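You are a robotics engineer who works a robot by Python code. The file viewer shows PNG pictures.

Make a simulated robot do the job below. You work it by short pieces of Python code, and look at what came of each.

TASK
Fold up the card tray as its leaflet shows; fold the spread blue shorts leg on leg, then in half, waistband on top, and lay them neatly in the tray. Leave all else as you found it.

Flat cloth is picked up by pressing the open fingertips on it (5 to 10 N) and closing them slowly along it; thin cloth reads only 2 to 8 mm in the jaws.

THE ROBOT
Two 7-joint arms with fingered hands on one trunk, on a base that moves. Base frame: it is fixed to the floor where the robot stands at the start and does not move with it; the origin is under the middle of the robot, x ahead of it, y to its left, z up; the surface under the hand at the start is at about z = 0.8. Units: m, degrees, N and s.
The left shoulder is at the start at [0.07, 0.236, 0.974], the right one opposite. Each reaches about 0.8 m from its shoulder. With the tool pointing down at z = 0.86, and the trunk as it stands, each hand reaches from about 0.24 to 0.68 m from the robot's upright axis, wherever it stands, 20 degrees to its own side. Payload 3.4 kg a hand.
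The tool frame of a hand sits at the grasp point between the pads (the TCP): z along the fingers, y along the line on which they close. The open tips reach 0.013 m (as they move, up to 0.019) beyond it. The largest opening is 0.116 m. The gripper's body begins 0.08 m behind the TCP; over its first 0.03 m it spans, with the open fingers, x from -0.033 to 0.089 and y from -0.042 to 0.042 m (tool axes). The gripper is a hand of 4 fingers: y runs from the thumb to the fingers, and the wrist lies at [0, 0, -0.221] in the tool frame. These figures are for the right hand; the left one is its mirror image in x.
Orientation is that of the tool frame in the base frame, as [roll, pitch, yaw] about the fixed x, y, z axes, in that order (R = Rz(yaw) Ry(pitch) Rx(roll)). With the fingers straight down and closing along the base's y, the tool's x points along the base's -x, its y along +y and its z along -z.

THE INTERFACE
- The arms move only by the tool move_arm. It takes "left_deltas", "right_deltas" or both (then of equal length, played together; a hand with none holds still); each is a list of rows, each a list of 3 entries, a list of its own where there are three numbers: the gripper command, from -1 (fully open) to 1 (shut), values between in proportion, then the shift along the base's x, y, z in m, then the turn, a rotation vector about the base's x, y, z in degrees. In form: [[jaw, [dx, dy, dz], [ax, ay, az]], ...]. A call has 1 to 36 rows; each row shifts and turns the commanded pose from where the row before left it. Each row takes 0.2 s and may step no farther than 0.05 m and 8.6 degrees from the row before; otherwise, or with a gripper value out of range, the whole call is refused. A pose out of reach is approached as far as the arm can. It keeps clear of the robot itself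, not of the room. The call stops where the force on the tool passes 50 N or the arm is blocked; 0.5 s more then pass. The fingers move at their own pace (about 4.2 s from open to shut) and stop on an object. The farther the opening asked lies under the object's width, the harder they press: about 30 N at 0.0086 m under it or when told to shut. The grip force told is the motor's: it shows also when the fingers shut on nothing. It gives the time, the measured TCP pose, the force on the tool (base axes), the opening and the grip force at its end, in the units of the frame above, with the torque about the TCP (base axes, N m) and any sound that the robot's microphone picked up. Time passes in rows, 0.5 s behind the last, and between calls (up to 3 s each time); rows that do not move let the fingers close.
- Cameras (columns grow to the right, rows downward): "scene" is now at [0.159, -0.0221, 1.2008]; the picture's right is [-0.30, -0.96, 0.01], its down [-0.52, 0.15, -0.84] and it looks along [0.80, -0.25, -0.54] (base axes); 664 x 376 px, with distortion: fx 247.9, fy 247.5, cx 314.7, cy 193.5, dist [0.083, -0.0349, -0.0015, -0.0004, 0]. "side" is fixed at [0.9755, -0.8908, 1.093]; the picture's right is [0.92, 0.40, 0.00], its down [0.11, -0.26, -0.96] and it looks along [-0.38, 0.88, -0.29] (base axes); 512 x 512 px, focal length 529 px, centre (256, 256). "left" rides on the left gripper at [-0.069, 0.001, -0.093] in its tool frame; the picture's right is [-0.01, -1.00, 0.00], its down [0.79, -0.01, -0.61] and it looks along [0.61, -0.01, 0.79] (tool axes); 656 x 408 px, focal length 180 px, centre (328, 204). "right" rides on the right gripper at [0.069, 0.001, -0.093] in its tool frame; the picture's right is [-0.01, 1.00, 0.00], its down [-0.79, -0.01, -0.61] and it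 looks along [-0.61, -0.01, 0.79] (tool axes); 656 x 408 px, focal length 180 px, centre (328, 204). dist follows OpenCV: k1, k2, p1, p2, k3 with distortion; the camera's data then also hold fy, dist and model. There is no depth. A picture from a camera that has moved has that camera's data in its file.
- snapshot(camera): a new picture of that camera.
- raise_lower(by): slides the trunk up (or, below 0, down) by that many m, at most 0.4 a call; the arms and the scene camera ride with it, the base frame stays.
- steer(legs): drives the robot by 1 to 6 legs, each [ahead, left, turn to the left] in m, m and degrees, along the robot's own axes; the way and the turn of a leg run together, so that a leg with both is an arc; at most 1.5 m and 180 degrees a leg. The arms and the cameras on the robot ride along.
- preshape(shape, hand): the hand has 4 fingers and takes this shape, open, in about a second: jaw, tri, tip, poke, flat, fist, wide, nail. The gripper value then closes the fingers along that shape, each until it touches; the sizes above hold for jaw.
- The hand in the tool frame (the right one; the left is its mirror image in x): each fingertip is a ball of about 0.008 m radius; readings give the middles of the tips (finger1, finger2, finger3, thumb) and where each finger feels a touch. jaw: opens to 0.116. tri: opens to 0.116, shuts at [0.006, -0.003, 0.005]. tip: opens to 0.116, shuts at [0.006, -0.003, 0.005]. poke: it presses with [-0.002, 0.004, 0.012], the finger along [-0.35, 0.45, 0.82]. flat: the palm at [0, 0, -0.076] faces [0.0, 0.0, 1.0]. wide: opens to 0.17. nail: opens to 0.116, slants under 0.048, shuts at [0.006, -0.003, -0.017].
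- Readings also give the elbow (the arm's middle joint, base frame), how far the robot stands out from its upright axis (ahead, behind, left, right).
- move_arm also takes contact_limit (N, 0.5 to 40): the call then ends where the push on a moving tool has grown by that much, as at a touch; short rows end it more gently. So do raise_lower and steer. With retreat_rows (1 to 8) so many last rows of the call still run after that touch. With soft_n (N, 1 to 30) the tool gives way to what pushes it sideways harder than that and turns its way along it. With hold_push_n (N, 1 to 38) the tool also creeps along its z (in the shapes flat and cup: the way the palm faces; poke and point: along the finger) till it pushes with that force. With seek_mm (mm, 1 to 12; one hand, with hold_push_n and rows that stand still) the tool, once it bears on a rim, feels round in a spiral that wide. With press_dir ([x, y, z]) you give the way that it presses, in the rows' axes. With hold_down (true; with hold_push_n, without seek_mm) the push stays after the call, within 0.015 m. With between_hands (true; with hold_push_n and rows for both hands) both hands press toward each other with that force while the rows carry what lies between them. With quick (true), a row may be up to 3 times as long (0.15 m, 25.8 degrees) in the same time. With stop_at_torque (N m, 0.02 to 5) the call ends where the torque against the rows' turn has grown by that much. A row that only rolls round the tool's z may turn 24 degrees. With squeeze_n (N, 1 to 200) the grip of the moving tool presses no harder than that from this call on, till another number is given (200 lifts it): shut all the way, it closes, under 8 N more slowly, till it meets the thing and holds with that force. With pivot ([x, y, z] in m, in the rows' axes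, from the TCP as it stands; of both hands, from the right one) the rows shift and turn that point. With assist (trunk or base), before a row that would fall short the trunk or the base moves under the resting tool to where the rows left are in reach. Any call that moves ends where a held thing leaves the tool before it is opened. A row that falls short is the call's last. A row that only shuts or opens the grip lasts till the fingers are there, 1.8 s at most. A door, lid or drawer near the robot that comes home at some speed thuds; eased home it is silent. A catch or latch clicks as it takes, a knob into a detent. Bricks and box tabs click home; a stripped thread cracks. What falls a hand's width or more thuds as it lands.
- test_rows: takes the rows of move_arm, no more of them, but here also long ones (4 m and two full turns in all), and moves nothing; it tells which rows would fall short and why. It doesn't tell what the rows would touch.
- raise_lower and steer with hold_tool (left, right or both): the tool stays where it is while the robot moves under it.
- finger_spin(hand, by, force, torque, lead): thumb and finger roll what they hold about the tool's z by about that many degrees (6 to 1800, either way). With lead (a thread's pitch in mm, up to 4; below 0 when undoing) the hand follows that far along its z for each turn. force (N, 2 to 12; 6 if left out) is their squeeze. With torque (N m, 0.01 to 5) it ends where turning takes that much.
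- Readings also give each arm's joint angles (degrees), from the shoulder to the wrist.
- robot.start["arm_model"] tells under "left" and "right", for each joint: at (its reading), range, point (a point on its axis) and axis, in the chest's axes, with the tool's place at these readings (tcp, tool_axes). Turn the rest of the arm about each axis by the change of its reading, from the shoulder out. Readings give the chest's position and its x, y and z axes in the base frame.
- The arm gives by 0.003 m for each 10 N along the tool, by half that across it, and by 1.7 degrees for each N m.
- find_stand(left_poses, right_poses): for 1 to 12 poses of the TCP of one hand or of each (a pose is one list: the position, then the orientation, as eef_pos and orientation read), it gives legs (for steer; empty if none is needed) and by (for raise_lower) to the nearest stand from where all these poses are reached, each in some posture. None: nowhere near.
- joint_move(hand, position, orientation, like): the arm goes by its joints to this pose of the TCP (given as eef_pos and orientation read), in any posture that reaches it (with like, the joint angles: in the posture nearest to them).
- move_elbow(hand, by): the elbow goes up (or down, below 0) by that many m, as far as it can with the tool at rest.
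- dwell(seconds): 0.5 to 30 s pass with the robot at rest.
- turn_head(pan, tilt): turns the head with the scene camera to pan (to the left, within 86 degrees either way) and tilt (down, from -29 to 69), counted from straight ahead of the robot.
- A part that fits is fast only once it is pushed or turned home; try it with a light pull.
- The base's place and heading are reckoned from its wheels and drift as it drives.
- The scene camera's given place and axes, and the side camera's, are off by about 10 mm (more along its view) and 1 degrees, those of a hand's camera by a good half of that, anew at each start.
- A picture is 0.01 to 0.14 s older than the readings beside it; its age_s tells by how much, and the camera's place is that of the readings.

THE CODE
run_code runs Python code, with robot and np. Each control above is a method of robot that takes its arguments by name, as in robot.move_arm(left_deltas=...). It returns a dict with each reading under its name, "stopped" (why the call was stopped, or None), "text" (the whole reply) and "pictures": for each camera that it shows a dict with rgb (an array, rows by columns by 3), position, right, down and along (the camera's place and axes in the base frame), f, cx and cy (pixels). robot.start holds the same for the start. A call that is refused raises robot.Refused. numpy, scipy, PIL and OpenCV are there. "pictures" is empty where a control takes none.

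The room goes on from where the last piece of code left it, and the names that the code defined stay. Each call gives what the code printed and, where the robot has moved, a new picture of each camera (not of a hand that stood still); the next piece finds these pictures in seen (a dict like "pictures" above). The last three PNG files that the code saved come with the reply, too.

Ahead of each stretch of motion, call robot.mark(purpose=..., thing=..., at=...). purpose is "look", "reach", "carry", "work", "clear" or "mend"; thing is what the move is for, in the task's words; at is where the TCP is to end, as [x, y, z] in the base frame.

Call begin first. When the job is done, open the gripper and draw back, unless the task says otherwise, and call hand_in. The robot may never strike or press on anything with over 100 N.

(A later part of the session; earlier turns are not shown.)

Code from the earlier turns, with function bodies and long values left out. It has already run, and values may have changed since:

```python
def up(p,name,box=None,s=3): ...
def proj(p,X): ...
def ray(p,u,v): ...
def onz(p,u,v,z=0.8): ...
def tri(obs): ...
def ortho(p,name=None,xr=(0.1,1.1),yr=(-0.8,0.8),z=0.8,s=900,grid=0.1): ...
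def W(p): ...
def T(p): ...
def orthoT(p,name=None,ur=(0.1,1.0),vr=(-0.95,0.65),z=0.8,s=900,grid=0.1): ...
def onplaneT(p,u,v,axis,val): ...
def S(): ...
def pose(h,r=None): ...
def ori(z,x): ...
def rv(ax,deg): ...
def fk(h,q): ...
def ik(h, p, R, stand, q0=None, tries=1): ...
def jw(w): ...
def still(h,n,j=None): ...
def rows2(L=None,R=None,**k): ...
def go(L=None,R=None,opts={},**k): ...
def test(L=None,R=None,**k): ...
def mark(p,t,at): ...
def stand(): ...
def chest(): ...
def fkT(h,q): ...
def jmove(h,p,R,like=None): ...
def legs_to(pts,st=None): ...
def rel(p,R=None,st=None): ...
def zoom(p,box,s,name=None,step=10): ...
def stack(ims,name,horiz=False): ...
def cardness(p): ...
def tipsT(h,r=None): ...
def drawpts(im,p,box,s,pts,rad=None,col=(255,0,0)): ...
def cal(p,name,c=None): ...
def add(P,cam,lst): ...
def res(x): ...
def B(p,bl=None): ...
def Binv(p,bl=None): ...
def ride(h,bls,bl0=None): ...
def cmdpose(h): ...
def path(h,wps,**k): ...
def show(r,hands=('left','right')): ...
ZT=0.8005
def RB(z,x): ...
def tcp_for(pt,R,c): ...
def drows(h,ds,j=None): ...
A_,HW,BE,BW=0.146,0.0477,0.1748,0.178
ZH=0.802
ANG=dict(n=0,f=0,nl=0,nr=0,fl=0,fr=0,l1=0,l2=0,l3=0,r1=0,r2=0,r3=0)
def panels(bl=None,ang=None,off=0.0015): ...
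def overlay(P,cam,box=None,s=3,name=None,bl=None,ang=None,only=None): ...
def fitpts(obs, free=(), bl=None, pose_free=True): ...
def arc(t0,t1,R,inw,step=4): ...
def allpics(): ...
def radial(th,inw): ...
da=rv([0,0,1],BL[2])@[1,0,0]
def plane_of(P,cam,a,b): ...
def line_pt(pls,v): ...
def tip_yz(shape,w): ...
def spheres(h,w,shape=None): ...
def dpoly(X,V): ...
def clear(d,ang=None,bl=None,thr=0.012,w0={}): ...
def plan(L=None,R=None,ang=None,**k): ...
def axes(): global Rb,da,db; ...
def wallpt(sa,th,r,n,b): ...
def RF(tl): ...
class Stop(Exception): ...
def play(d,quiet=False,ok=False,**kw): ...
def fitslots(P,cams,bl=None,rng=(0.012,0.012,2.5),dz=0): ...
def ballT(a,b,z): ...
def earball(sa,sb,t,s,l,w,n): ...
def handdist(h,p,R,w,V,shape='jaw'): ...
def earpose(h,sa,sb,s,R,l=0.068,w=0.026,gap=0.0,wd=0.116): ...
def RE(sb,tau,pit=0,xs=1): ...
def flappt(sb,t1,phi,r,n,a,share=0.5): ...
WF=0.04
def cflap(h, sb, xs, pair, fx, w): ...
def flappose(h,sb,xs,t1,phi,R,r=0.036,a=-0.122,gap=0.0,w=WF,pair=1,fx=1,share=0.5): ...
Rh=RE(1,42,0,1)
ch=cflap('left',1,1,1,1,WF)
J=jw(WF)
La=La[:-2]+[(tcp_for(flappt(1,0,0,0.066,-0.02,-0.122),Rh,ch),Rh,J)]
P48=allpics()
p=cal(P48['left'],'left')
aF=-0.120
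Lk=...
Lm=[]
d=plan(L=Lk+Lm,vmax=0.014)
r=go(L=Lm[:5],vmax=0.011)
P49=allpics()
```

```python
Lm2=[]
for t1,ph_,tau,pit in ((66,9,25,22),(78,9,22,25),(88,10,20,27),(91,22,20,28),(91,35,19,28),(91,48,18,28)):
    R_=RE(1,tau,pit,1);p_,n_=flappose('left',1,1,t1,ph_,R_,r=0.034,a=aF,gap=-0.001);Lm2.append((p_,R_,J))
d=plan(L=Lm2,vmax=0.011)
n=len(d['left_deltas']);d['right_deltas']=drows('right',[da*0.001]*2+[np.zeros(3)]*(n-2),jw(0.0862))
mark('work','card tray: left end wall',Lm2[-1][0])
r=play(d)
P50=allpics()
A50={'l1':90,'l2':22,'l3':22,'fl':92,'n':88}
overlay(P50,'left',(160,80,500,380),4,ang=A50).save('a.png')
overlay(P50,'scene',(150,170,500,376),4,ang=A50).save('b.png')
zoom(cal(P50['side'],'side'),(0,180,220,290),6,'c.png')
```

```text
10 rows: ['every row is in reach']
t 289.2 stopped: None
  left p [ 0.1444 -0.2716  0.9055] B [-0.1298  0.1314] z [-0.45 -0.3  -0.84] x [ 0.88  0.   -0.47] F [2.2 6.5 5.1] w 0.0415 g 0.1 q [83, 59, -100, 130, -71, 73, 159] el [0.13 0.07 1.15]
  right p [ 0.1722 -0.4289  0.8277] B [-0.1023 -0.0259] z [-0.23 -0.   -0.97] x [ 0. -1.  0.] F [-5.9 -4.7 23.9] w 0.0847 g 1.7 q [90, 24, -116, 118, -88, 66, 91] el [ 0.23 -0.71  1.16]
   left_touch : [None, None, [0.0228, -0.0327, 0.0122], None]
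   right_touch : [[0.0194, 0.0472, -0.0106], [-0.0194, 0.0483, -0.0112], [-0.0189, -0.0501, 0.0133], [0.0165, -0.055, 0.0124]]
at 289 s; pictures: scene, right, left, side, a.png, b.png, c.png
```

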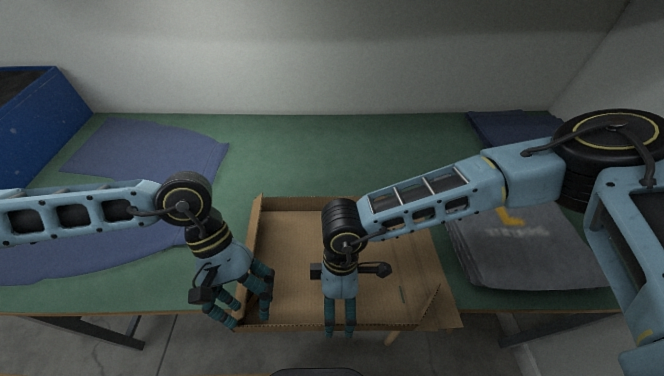

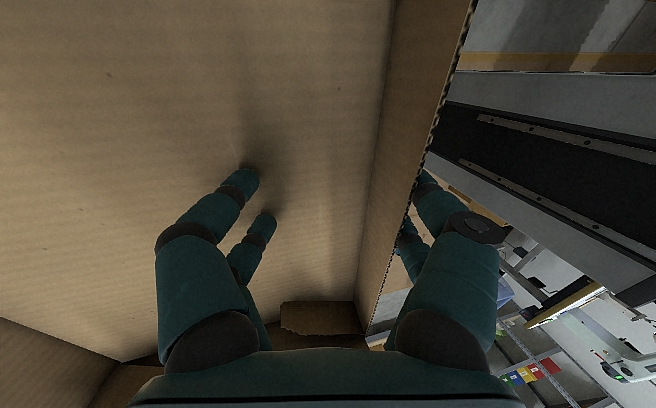

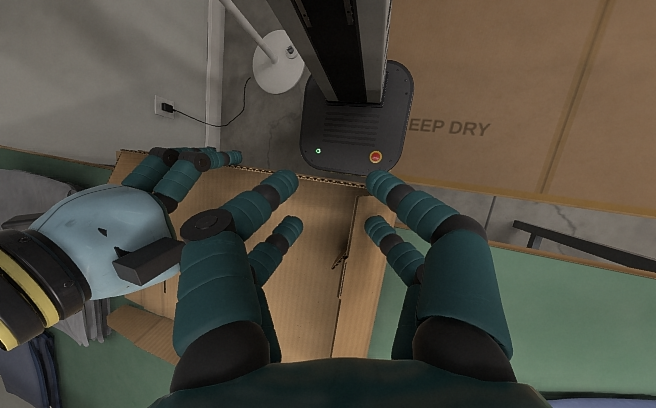

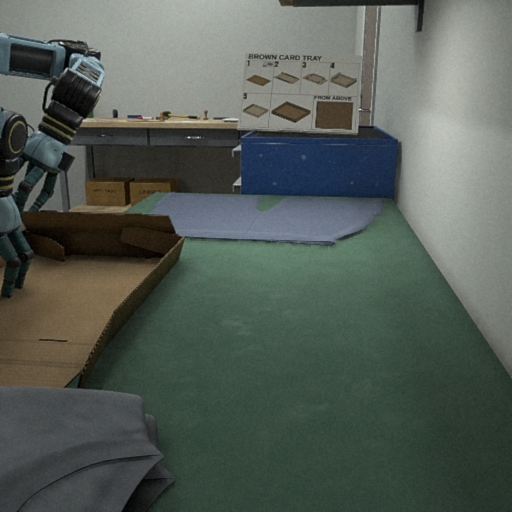

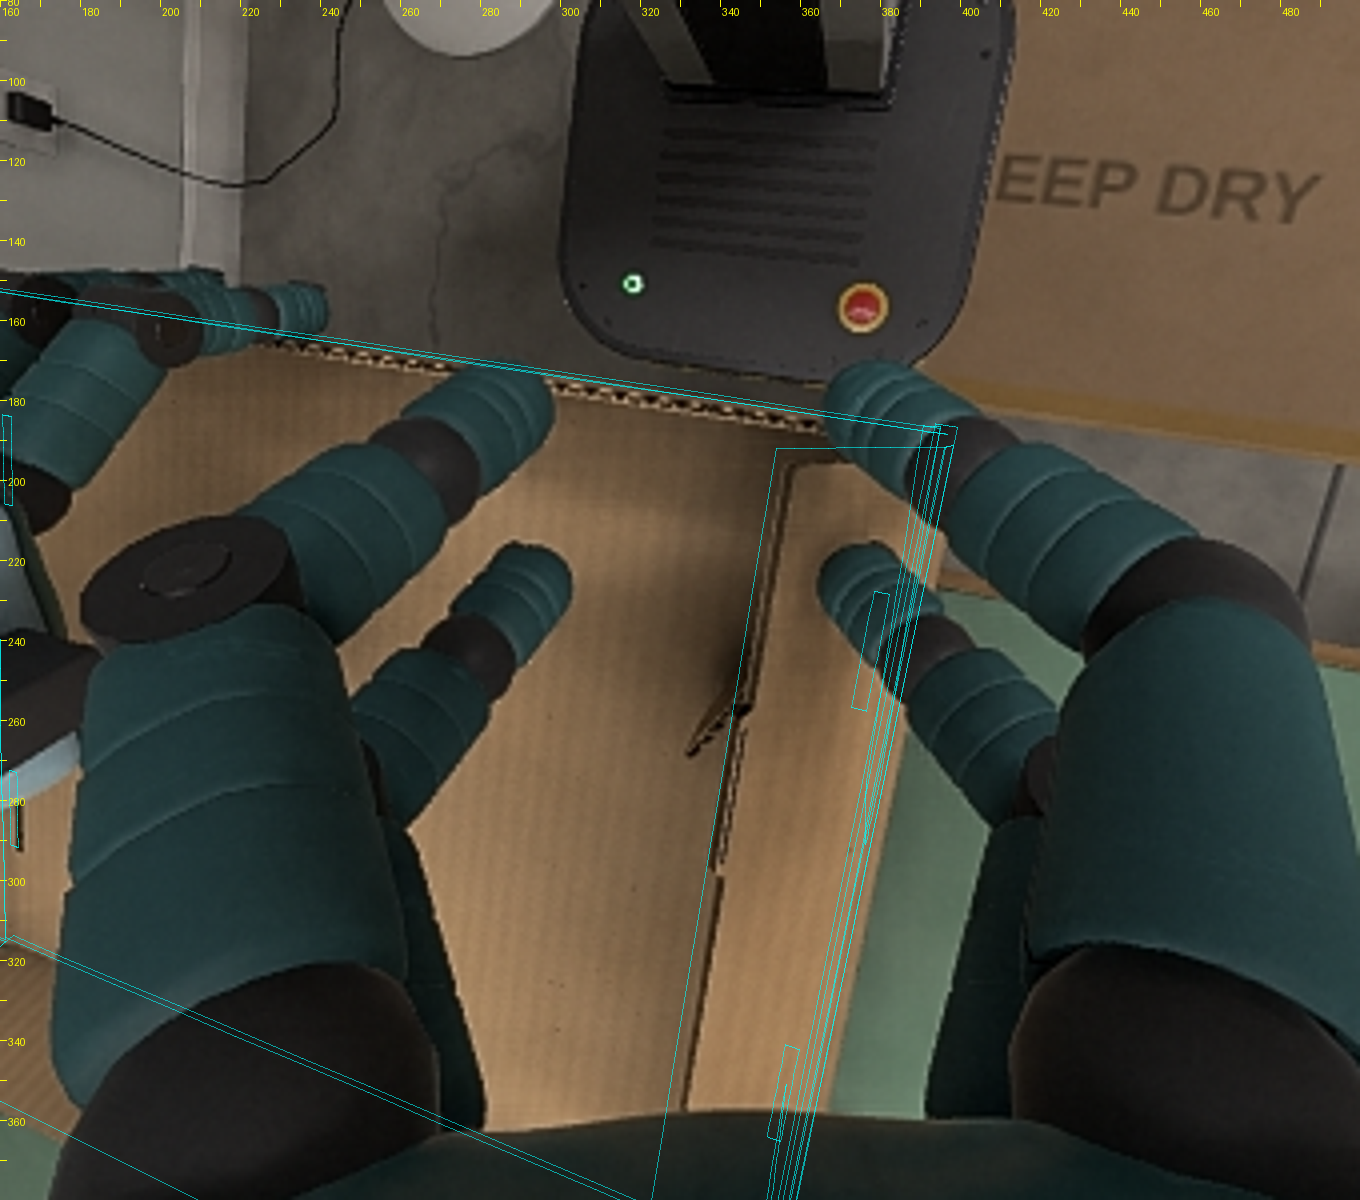

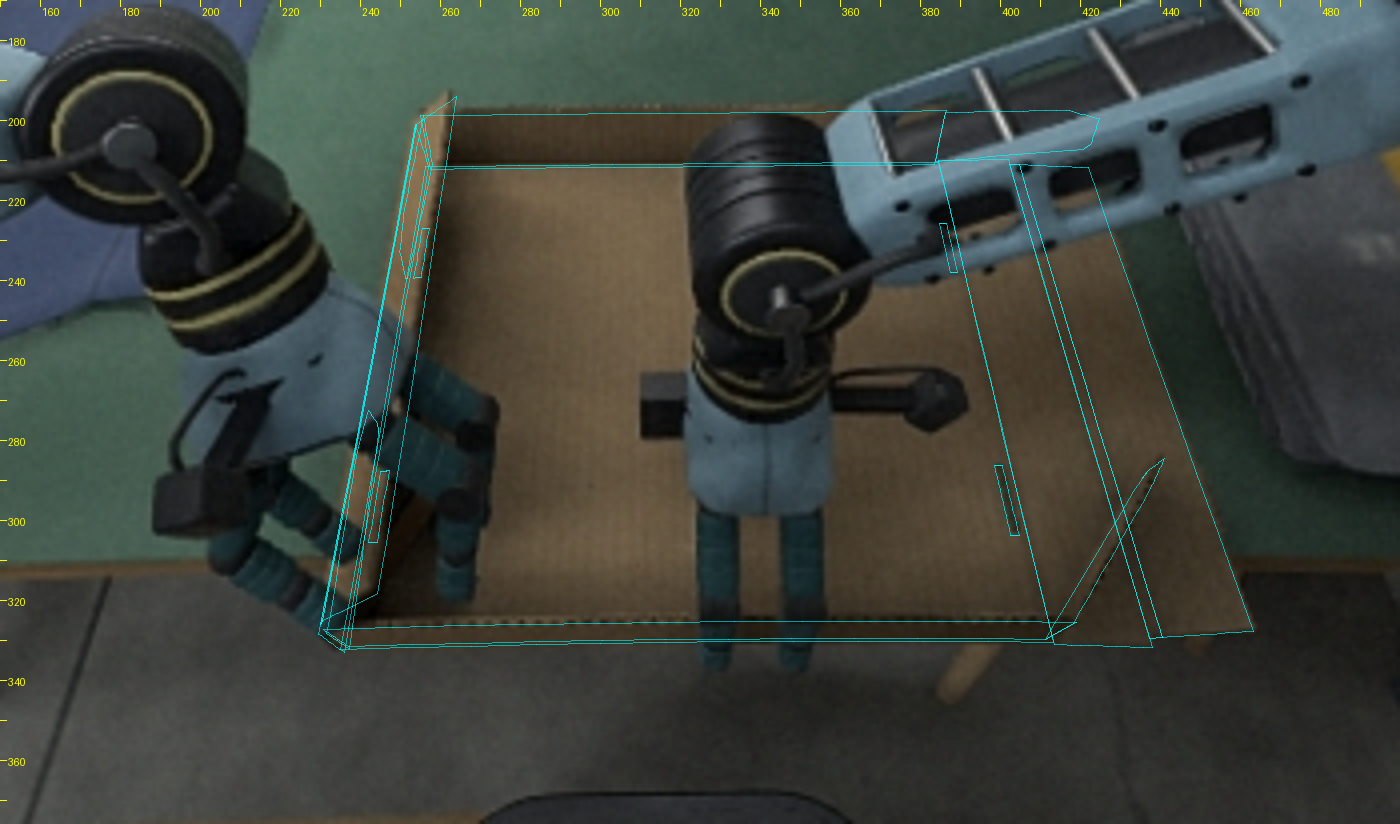

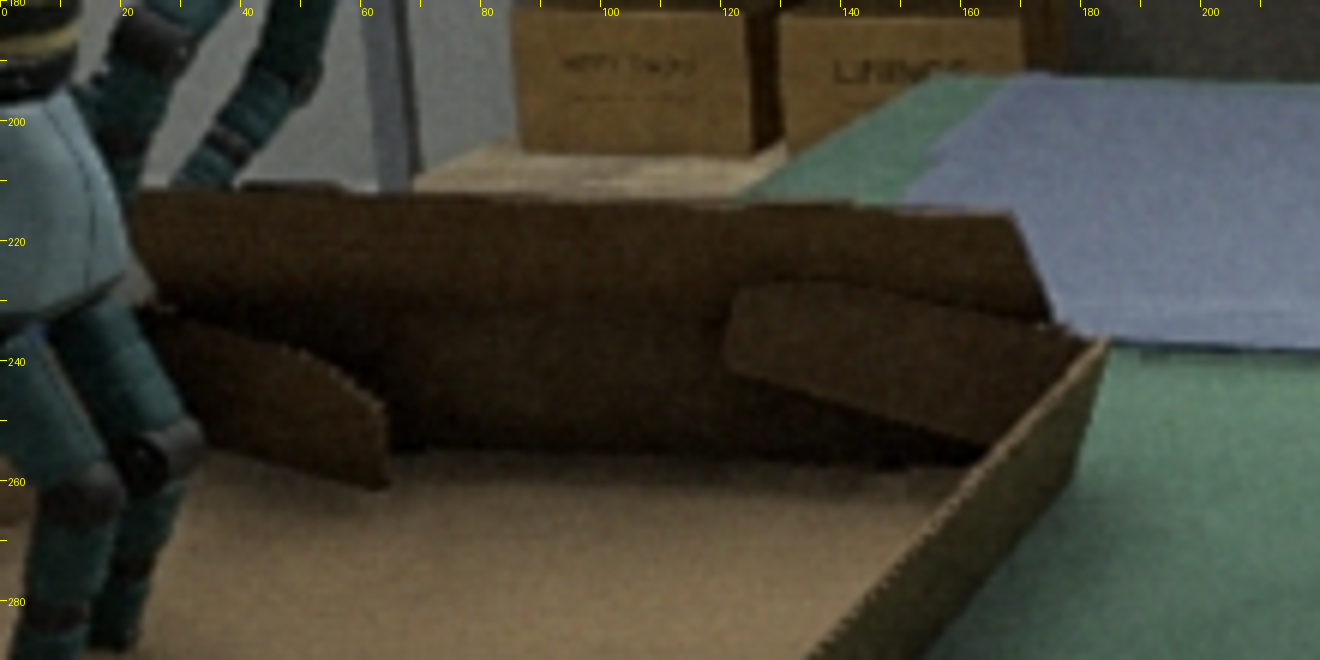

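```python
bl=fitslots(P50,['left','scene'],rng=(0.003,0.003,0.6))
ANG.update({'l1':92,'l2':18,'l3':18,'nl':115,'n':89,'fl':95})
b,g=fitpts([(P50,'left','l3',3,355,195),(P50,'left','l3',(2,3,None),330,356),(P50,'left','l1',(2,3,None),394,228),(P50,'left','l1',(2,3,None),365,356),(P50,'left','nl',3,332,268),(P50,'left','n',(2,3,None),320,181),(P50,'left','n',(2,3,None),240,168.5)],free=('l1','l3','nl','n'),pose_free=False)
A50=dict(g)
overlay(P50,'left',(260,140,440,380),6,ang=A50).save('a.png')
overlay(P50,'right',(200,200,480,380),5,ang=A50).save('b.png')
overlay(P50,'side',(0,180,220,290),6,ang=A50).save('c.png')
```

```text
slots fit [ 0.2745 -0.4025  1.8572] -0.69
fit [ 0.2745 -0.4028  0.1015] {'l1': 87.8, 'l3': 29.9, 'nl': 115.5, 'n': 92.2} res [ 1.3 -2.7  0.9  0.9 -0.7  0.5 -0.7 -0.3 -0.2]
at 289 s; pictures: a.png, b.png, c.png
```

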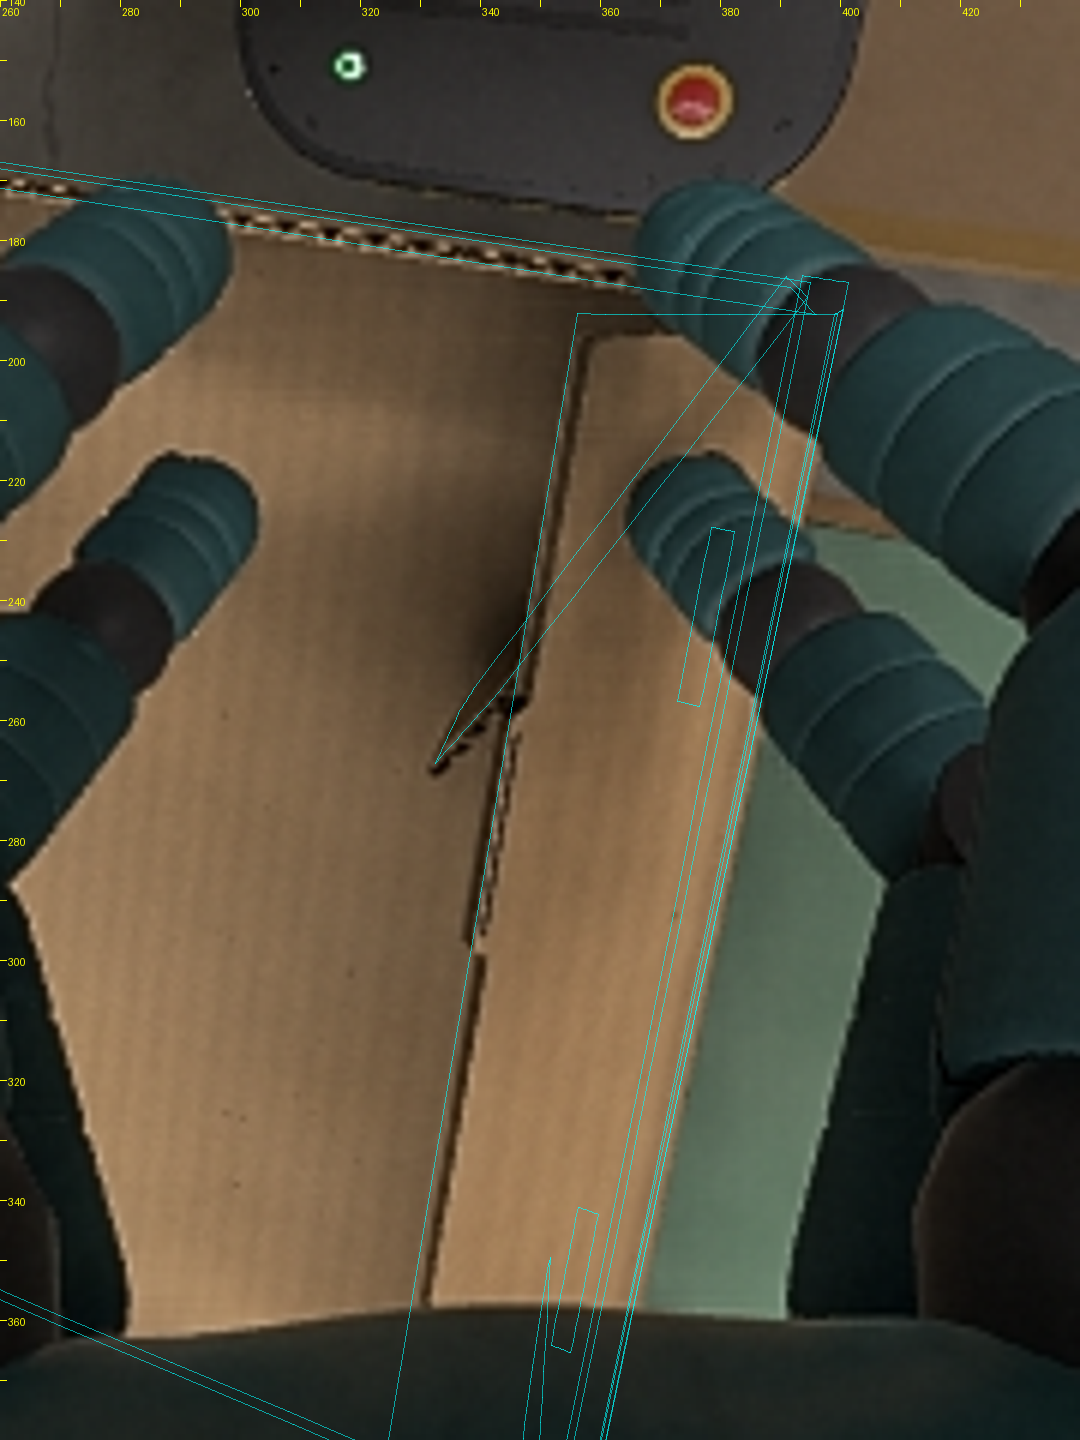

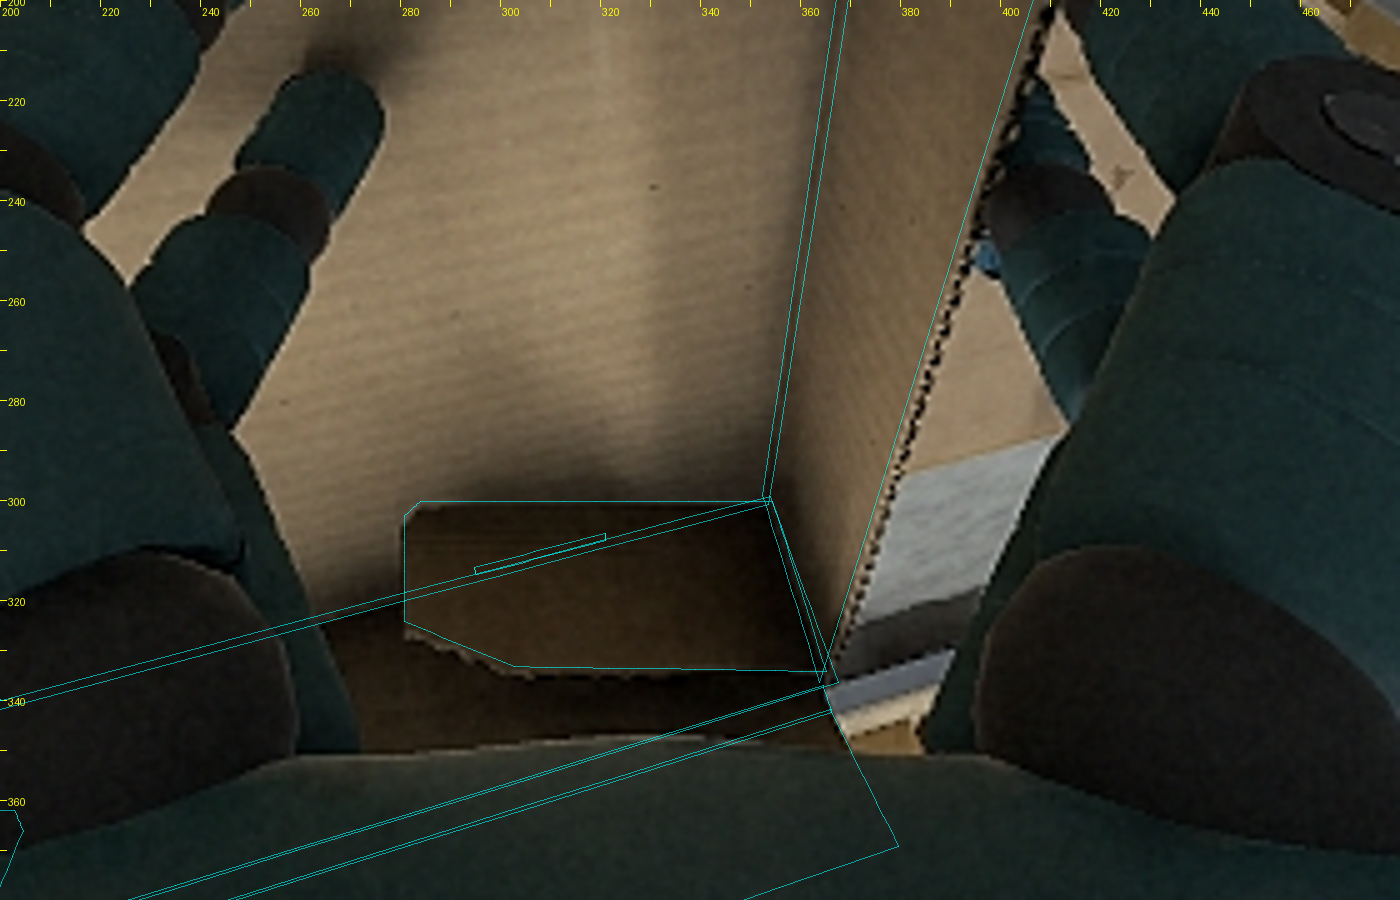

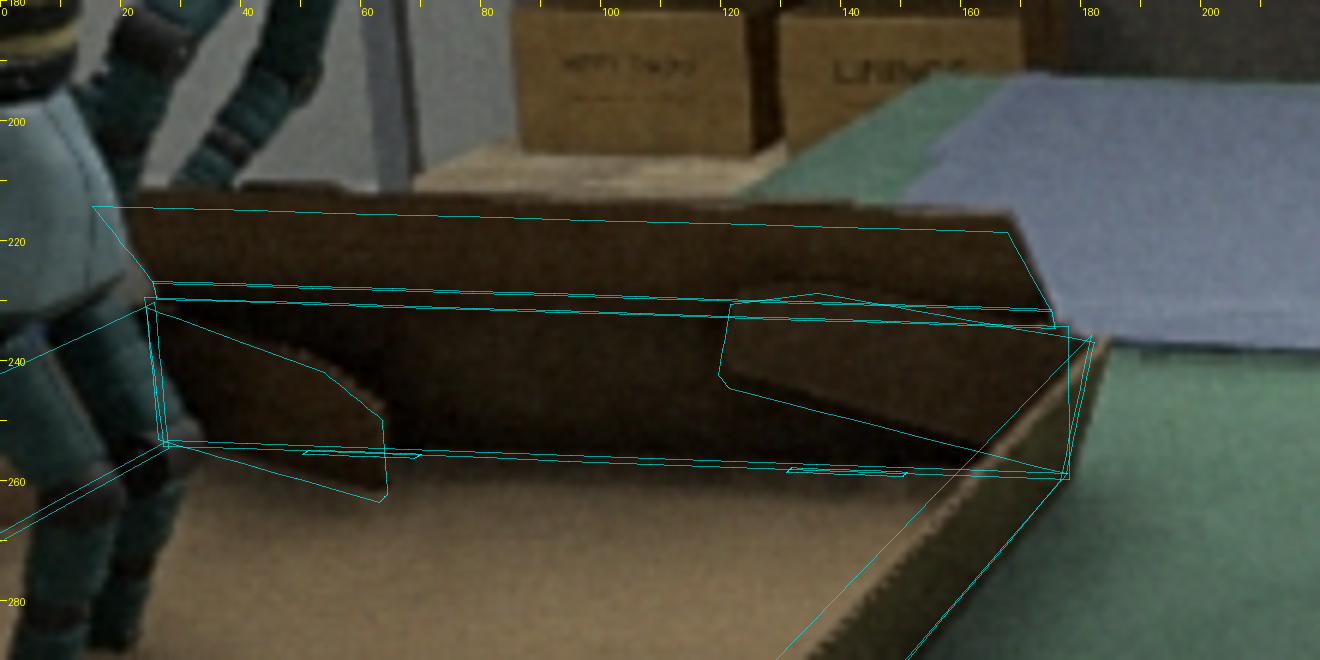

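```python
ANG.update({'l1':88,'l2':23,'l3':23,'nl':115,'n':90,'fl':96})
Lm3=[]
for t1,ph_,tau,pit in ((89,62,19,28),(89,75,20,28),(89,87,21,28),(89,97,22,28)):
    R_=RE(1,tau,pit,1);p_,n_=flappose('left',1,1,t1,ph_,R_,r=0.034,a=aF,gap=-0.001);Lm3.append((p_,R_,J));print(np.round(Binv(p_),3),ik('left',p_,R_,stand())[1])
d=plan(L=Lm3,vmax=0.007)
mark('work','card tray: left inner wall',Lm3[-1][0])
r=play(d)
P51=allpics()
A51={'l1':88,'l2':45,'l3':45}
overlay(P51,'left',(160,80,500,380),4,ang=A51).save('a.png')
overlay(P51,'right',(60,200,480,380),3,ang=A51).save('b.png')
zoom(cal(P51['side'],'side'),(0,180,220,290),6,'c.png')
```

```text
[-0.131  0.125  0.9  ] [  81.   58. -101.  130.  -72.   70.  159.]
[-0.13   0.12   0.893] [  80.   58. -101.  130.  -72.   68.  159.]
[-0.13   0.117  0.886] [  79.   58. -102.  129.  -73.   67.  158.]
[-0.13   0.116  0.88 ] [  78.   58. -102.  129.  -74.   65.  157.]
6 rows: ['every row is in reach']
  near ('left', 'l3') min -9.8 mm at row 4 of 6, end -9.5
t 291.1 stopped: None
  left p [ 0.1453 -0.2889  0.8826] B [-0.129   0.1141] z [-0.43 -0.39 -0.82] x [ 0.88 -0.   -0.47] F [ 2.5 -2.8  5.1] w 0.0388 g 0.0 q [78, 58, -102, 128, -73, 66, 156] el [0.13 0.07 1.14]
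   left_touch : [None, None, [0.0225, -0.0191, 0.0121], None]
   right_touch : [[0.0195, 0.0488, -0.0109], [-0.0188, 0.0487, -0.0109], [-0.0183, -0.0509, 0.0131], [0.0164, -0.0554, 0.0122]]
at 292 s; pictures: scene, left, side, a.png, b.png, c.png
```

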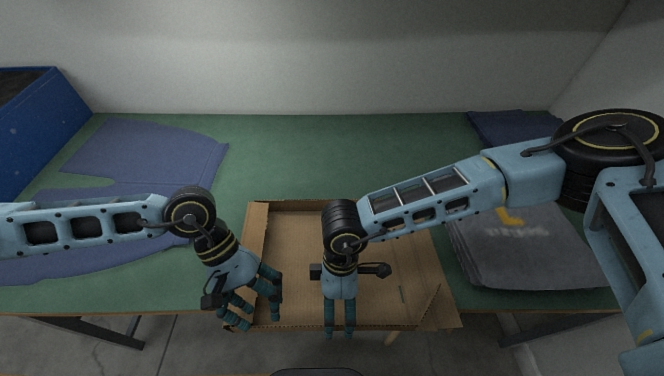

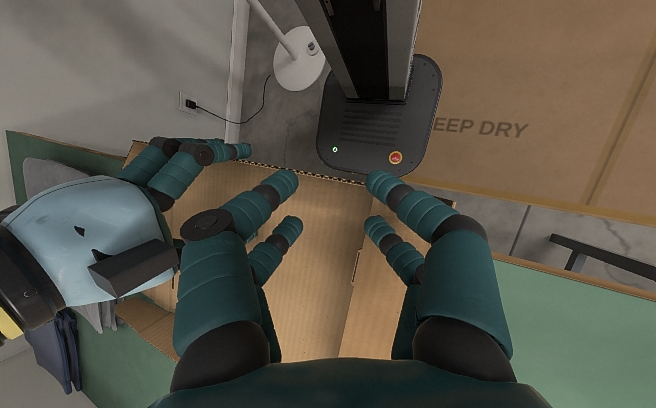

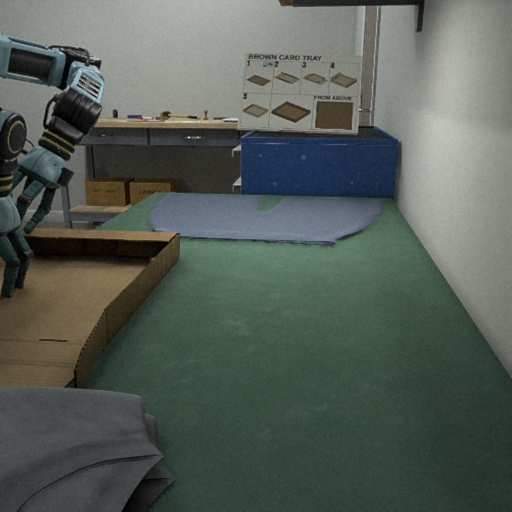

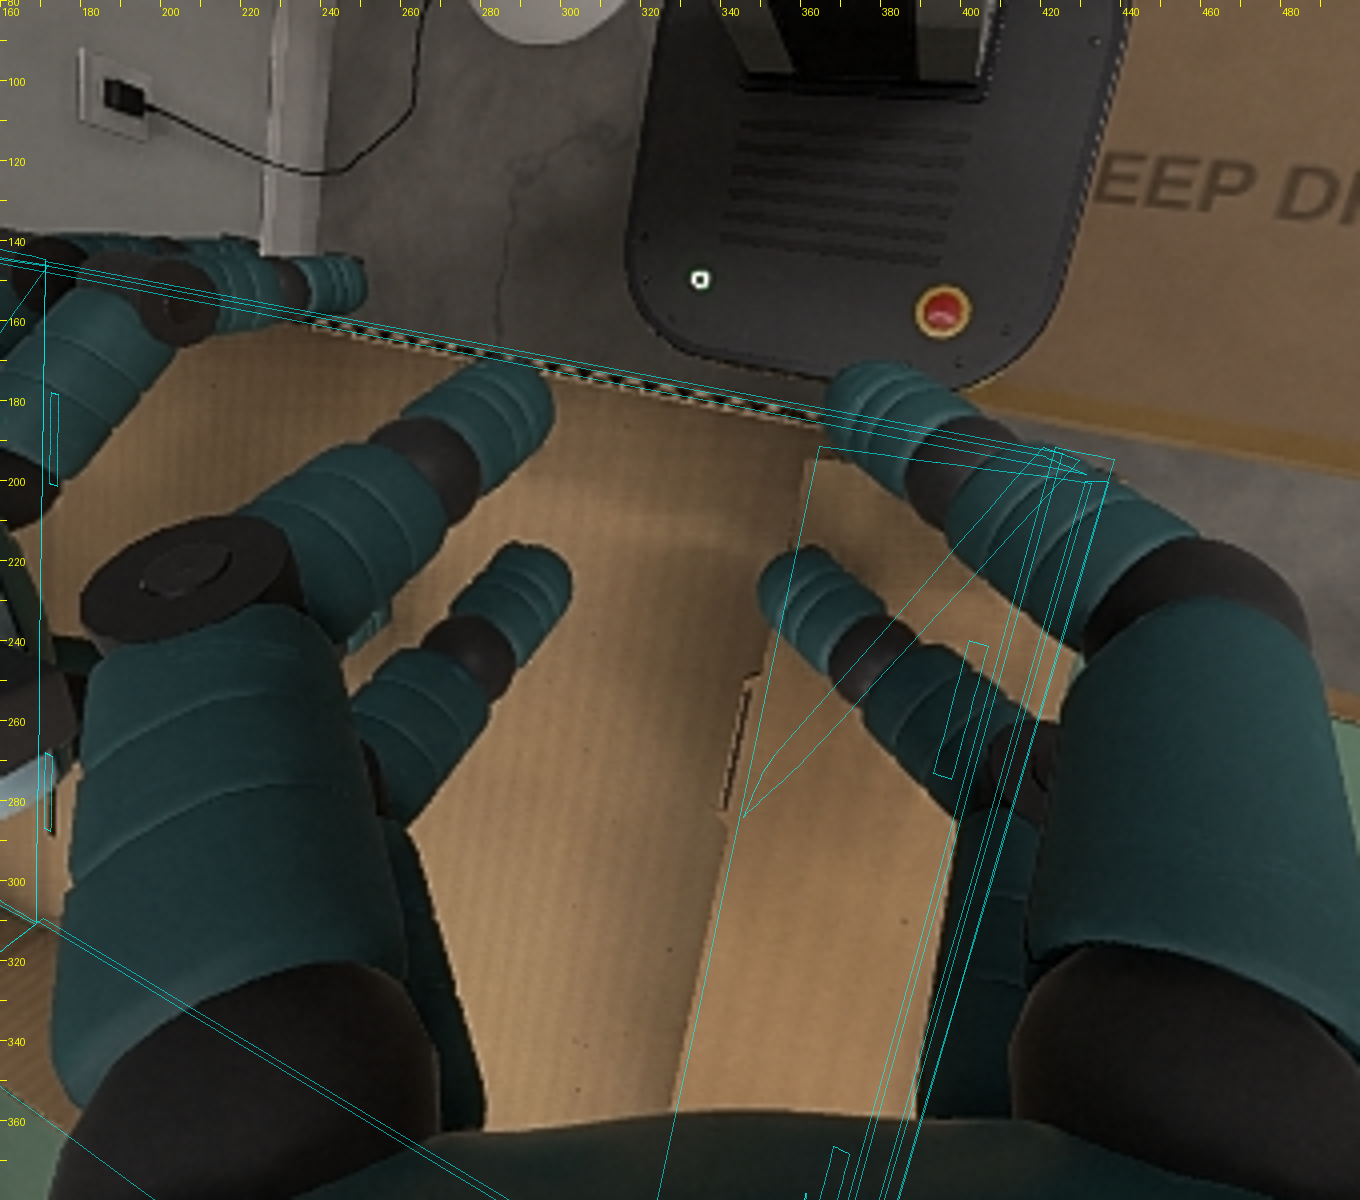

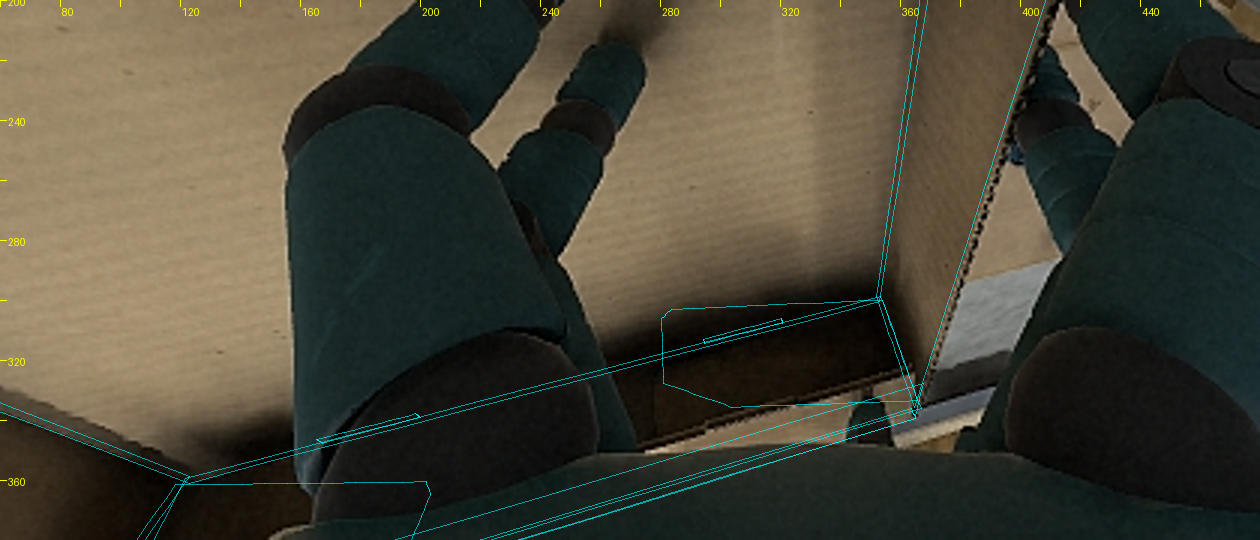

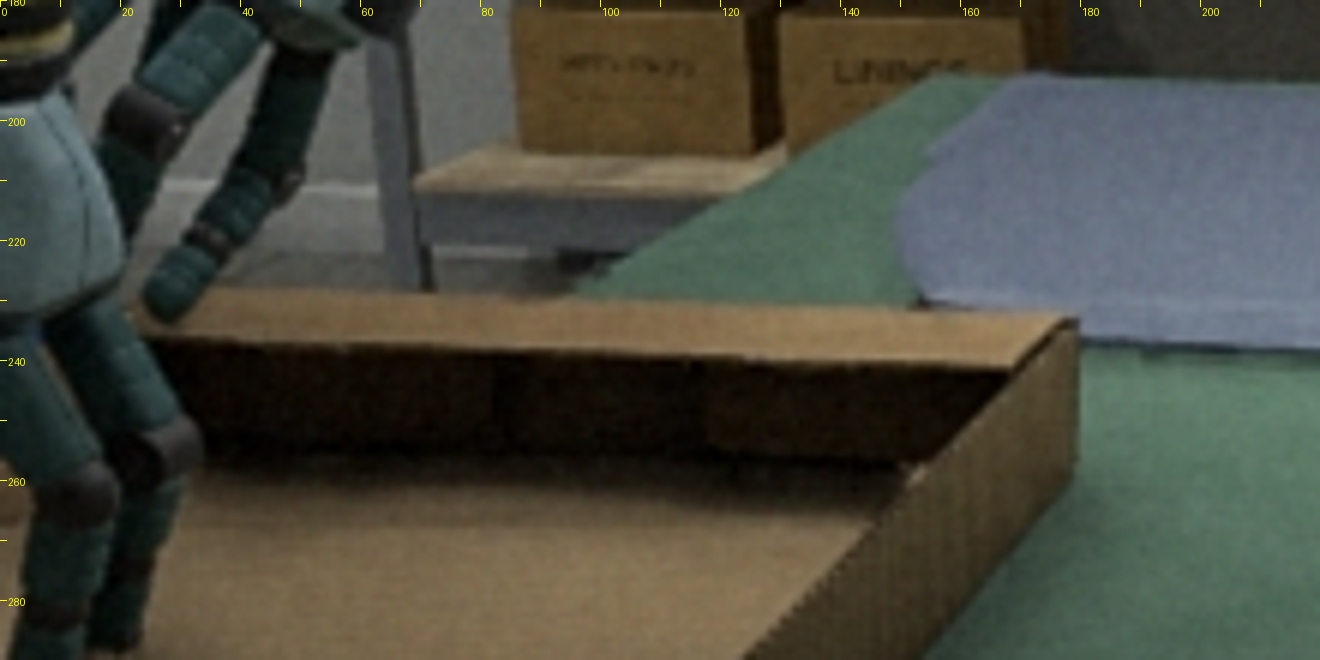

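```python
print(np.round(Binv(tipsT('left')),4))
b,g=fitpts([(P51,'left','l3',3,361,195),(P51,'left','l3',(2,3,None),328,354),(P51,'right','l3',(2,3,None),300,341),(P51,'right','l3',(2,3,None),355,325)],free=('l1','l3'),pose_free=False)
print(ANG)
aM=0.01
Lr=[]
for t1,ph_,tau,pit,r_ in ((84,90,22,28,0.039),(74,76,23,27,0.038),(62,60,25,25,0.037),(50,47,27,23,0.036),(42,39,29,21,0.036)):
    R_=RE(1,tau,pit,1);p_,n_=flappose('left',1,1,t1,ph_,R_,r=r_,a=aF);Lr.append((p_,R_,J))
R2=RE(1,36,0,1);ci=cflap('left',1,1,-1,1,WF)
def loc(sb,a,x,z): return B([a,sb*(BW-x),ZH+z])
Lr+=[(tcp_for(loc(1,-0.10,-0.028,0.118),RE(1,31,16,1),ci),RE(1,31,16,1),J),(tcp_for(loc(1,-0.04,-0.062,0.112),RE(1,34,7,1),ci),RE(1,34,7,1),J),(tcp_for(loc(1,aM+0.019,-0.068,0.085),R2,ci),R2,J)]
d=plan(L=Lr,vmax=0.018,ang={'l1':44,'l2':21,'l3':21,'nl':88,'fl':72})
for w in Lr: print(np.round(Binv(w[0]),3),ik('left',w[0],w[1],stand())[:2])
for ph_,tau,w_ in ((90,36,.04),(130,8,.029),(180,-15,.011)):
    R_=RE(1,tau,0,1);p_=tcp_for(flappt(1,90,ph_,0.032,0.009,aM+0.019),R_,cflap('left',1,1,-1,1,w_));print(np.round(Binv(p_),3),ik('left',p_,R_,stand()))
```

```text
[[-0.1432  0.0866  0.8971]
 [-0.1097  0.0852  0.8797]
 [-0.1164  0.1289  0.8643]
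 [-0.1522  0.1384  0.8787]]
fit [ 0.2745 -0.4028  0.1015] {'l1': 93.7, 'l3': 68.4} res [ 1.1 -4.4  0.4 -0.3 -0.3]
{'n': 90, 'f': 76.08448994509959, 'nl': 115, 'nr': 47, 'fl': 96, 'fr': -6, 'l1': 88, 'l2': 23, 'l3': 23, 'r1': 0, 'r2': 0, 'r3': 0}
18 rows: ['every row is in reach']
  near ('left', 'l3') min -7.6 mm at row 6 of 18, end 18.5
[-0.13   0.117  0.889] (np.float64(0.0), array([  79.,   59., -101.,  130.,  -72.,   66.,  158.]))
[-0.13   0.137  0.903] (np.float64(0.0), array([  80.,   65., -100.,  132.,  -71.,   68.,  155.]))
[-0.131  0.165  0.909] (np.float64(0.0), array([  80.,   74., -100.,  135.,  -70.,   69.,  148.]))
[-0.131  0.193  0.904] (np.float64(0.0), array([  79.,   81., -100.,  136.,  -70.,   69.,  141.]))
[-0.132  0.21   0.897] (np.float64(0.0), array([  78.,   87., -101.,  136.,  -70.,   67.,  134.]))
[-0.121  0.232  0.915] (np.float64(0.0), array([  81.,   94., -100.,  137.,  -68.,   68.,  127.]))
[-0.06   0.265  0.905] (np.float64(0.0), array([  81.,   93., -100.,  126.,  -65.,   64.,  113.]))
[0.01  0.271 0.875] (np.float64(0.0), array([ 76.,  83., -99., 112., -63.,  56., 103.]))
[0.01  0.166 0.851] (np.float64(0.0), array([ 72.,  69., -99., 117., -76.,  46., 124.]), array([0.085, 0.097, 1.139]), array([ 0.284, -0.106,  1.03 ]))
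[0.01  0.164 0.84 ] (np.float64(0.0), array([  83.,   52., -105.,  119., -100.,   66.,  158.]), array([0.154, 0.052, 1.151]), array([ 0.284, -0.208,  1.06 ]))
[0.01  0.174 0.826] (np.float64(0.0), array([  87.,   34., -113.,  112., -104.,   83.,  171.]), array([ 0.208, -0.016,  1.158]), array([ 0.284, -0.287,  1.04 ]))
at 292 s; pictures: scene, side
```

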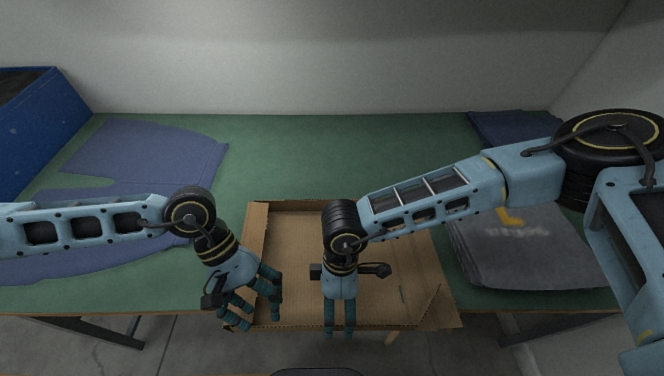

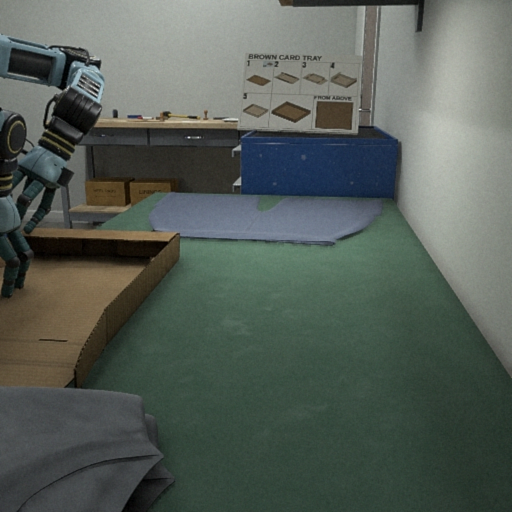

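```python
aM=0.04
Lr[-2]=(tcp_for(loc(1,-0.025,-0.062,0.114),RE(1,34,7,1),ci),RE(1,34,7,1),J)
Lr[-1]=(tcp_for(loc(1,aM+0.019,-0.070,0.088),R2,ci),R2,J)
d1=rows2(L=Lr[:5],vmax=0.014)
mark('clear','card tray: left inner wall',Lr[4][0])
r=play(d1,quiet=True)
mark('reach','card tray: left inner wall',Lr[-1][0])
P52a=allpics()
A52={'l1':44,'l2':21,'l3':21,'nl':88,'fl':72}
overlay(P52a,'left',(160,80,500,380),4,ang=A52).save('a.png')
overlay(P52a,'scene',(150,170,500,376),4,ang=A52).save('b.png')
show(r)
```

```text
t 294.8 stopped: None
  left p [ 0.1418 -0.193   0.8964] B [-0.1323  0.21  ] z [-0.32 -0.48 -0.82] x [ 0.93 -0.   -0.36] F [ 1.4 -1.5 -0.3] w 0.0405 g 0.0 q [77, 86, -100, 135, -70, 68, 134] el [0.01 0.12 1.16]
  right p [ 0.1716 -0.429   0.8277] B [-0.103 -0.026] z [-0.22  0.   -0.97] x [-0. -1.  0.] F [-7.  -2.8 23.1] w 0.0867 g 2.4 q [90, 24, -116, 118, -89, 66, 92] el [ 0.23 -0.71  1.16]
   right_touch : [[0.0187, 0.0492, -0.0114], [-0.0188, 0.0493, -0.0106], [-0.0186, -0.0521, 0.0132], [0.0166, -0.055, 0.0118]]
at 295 s; pictures: scene, left, side, a.png, b.png
```

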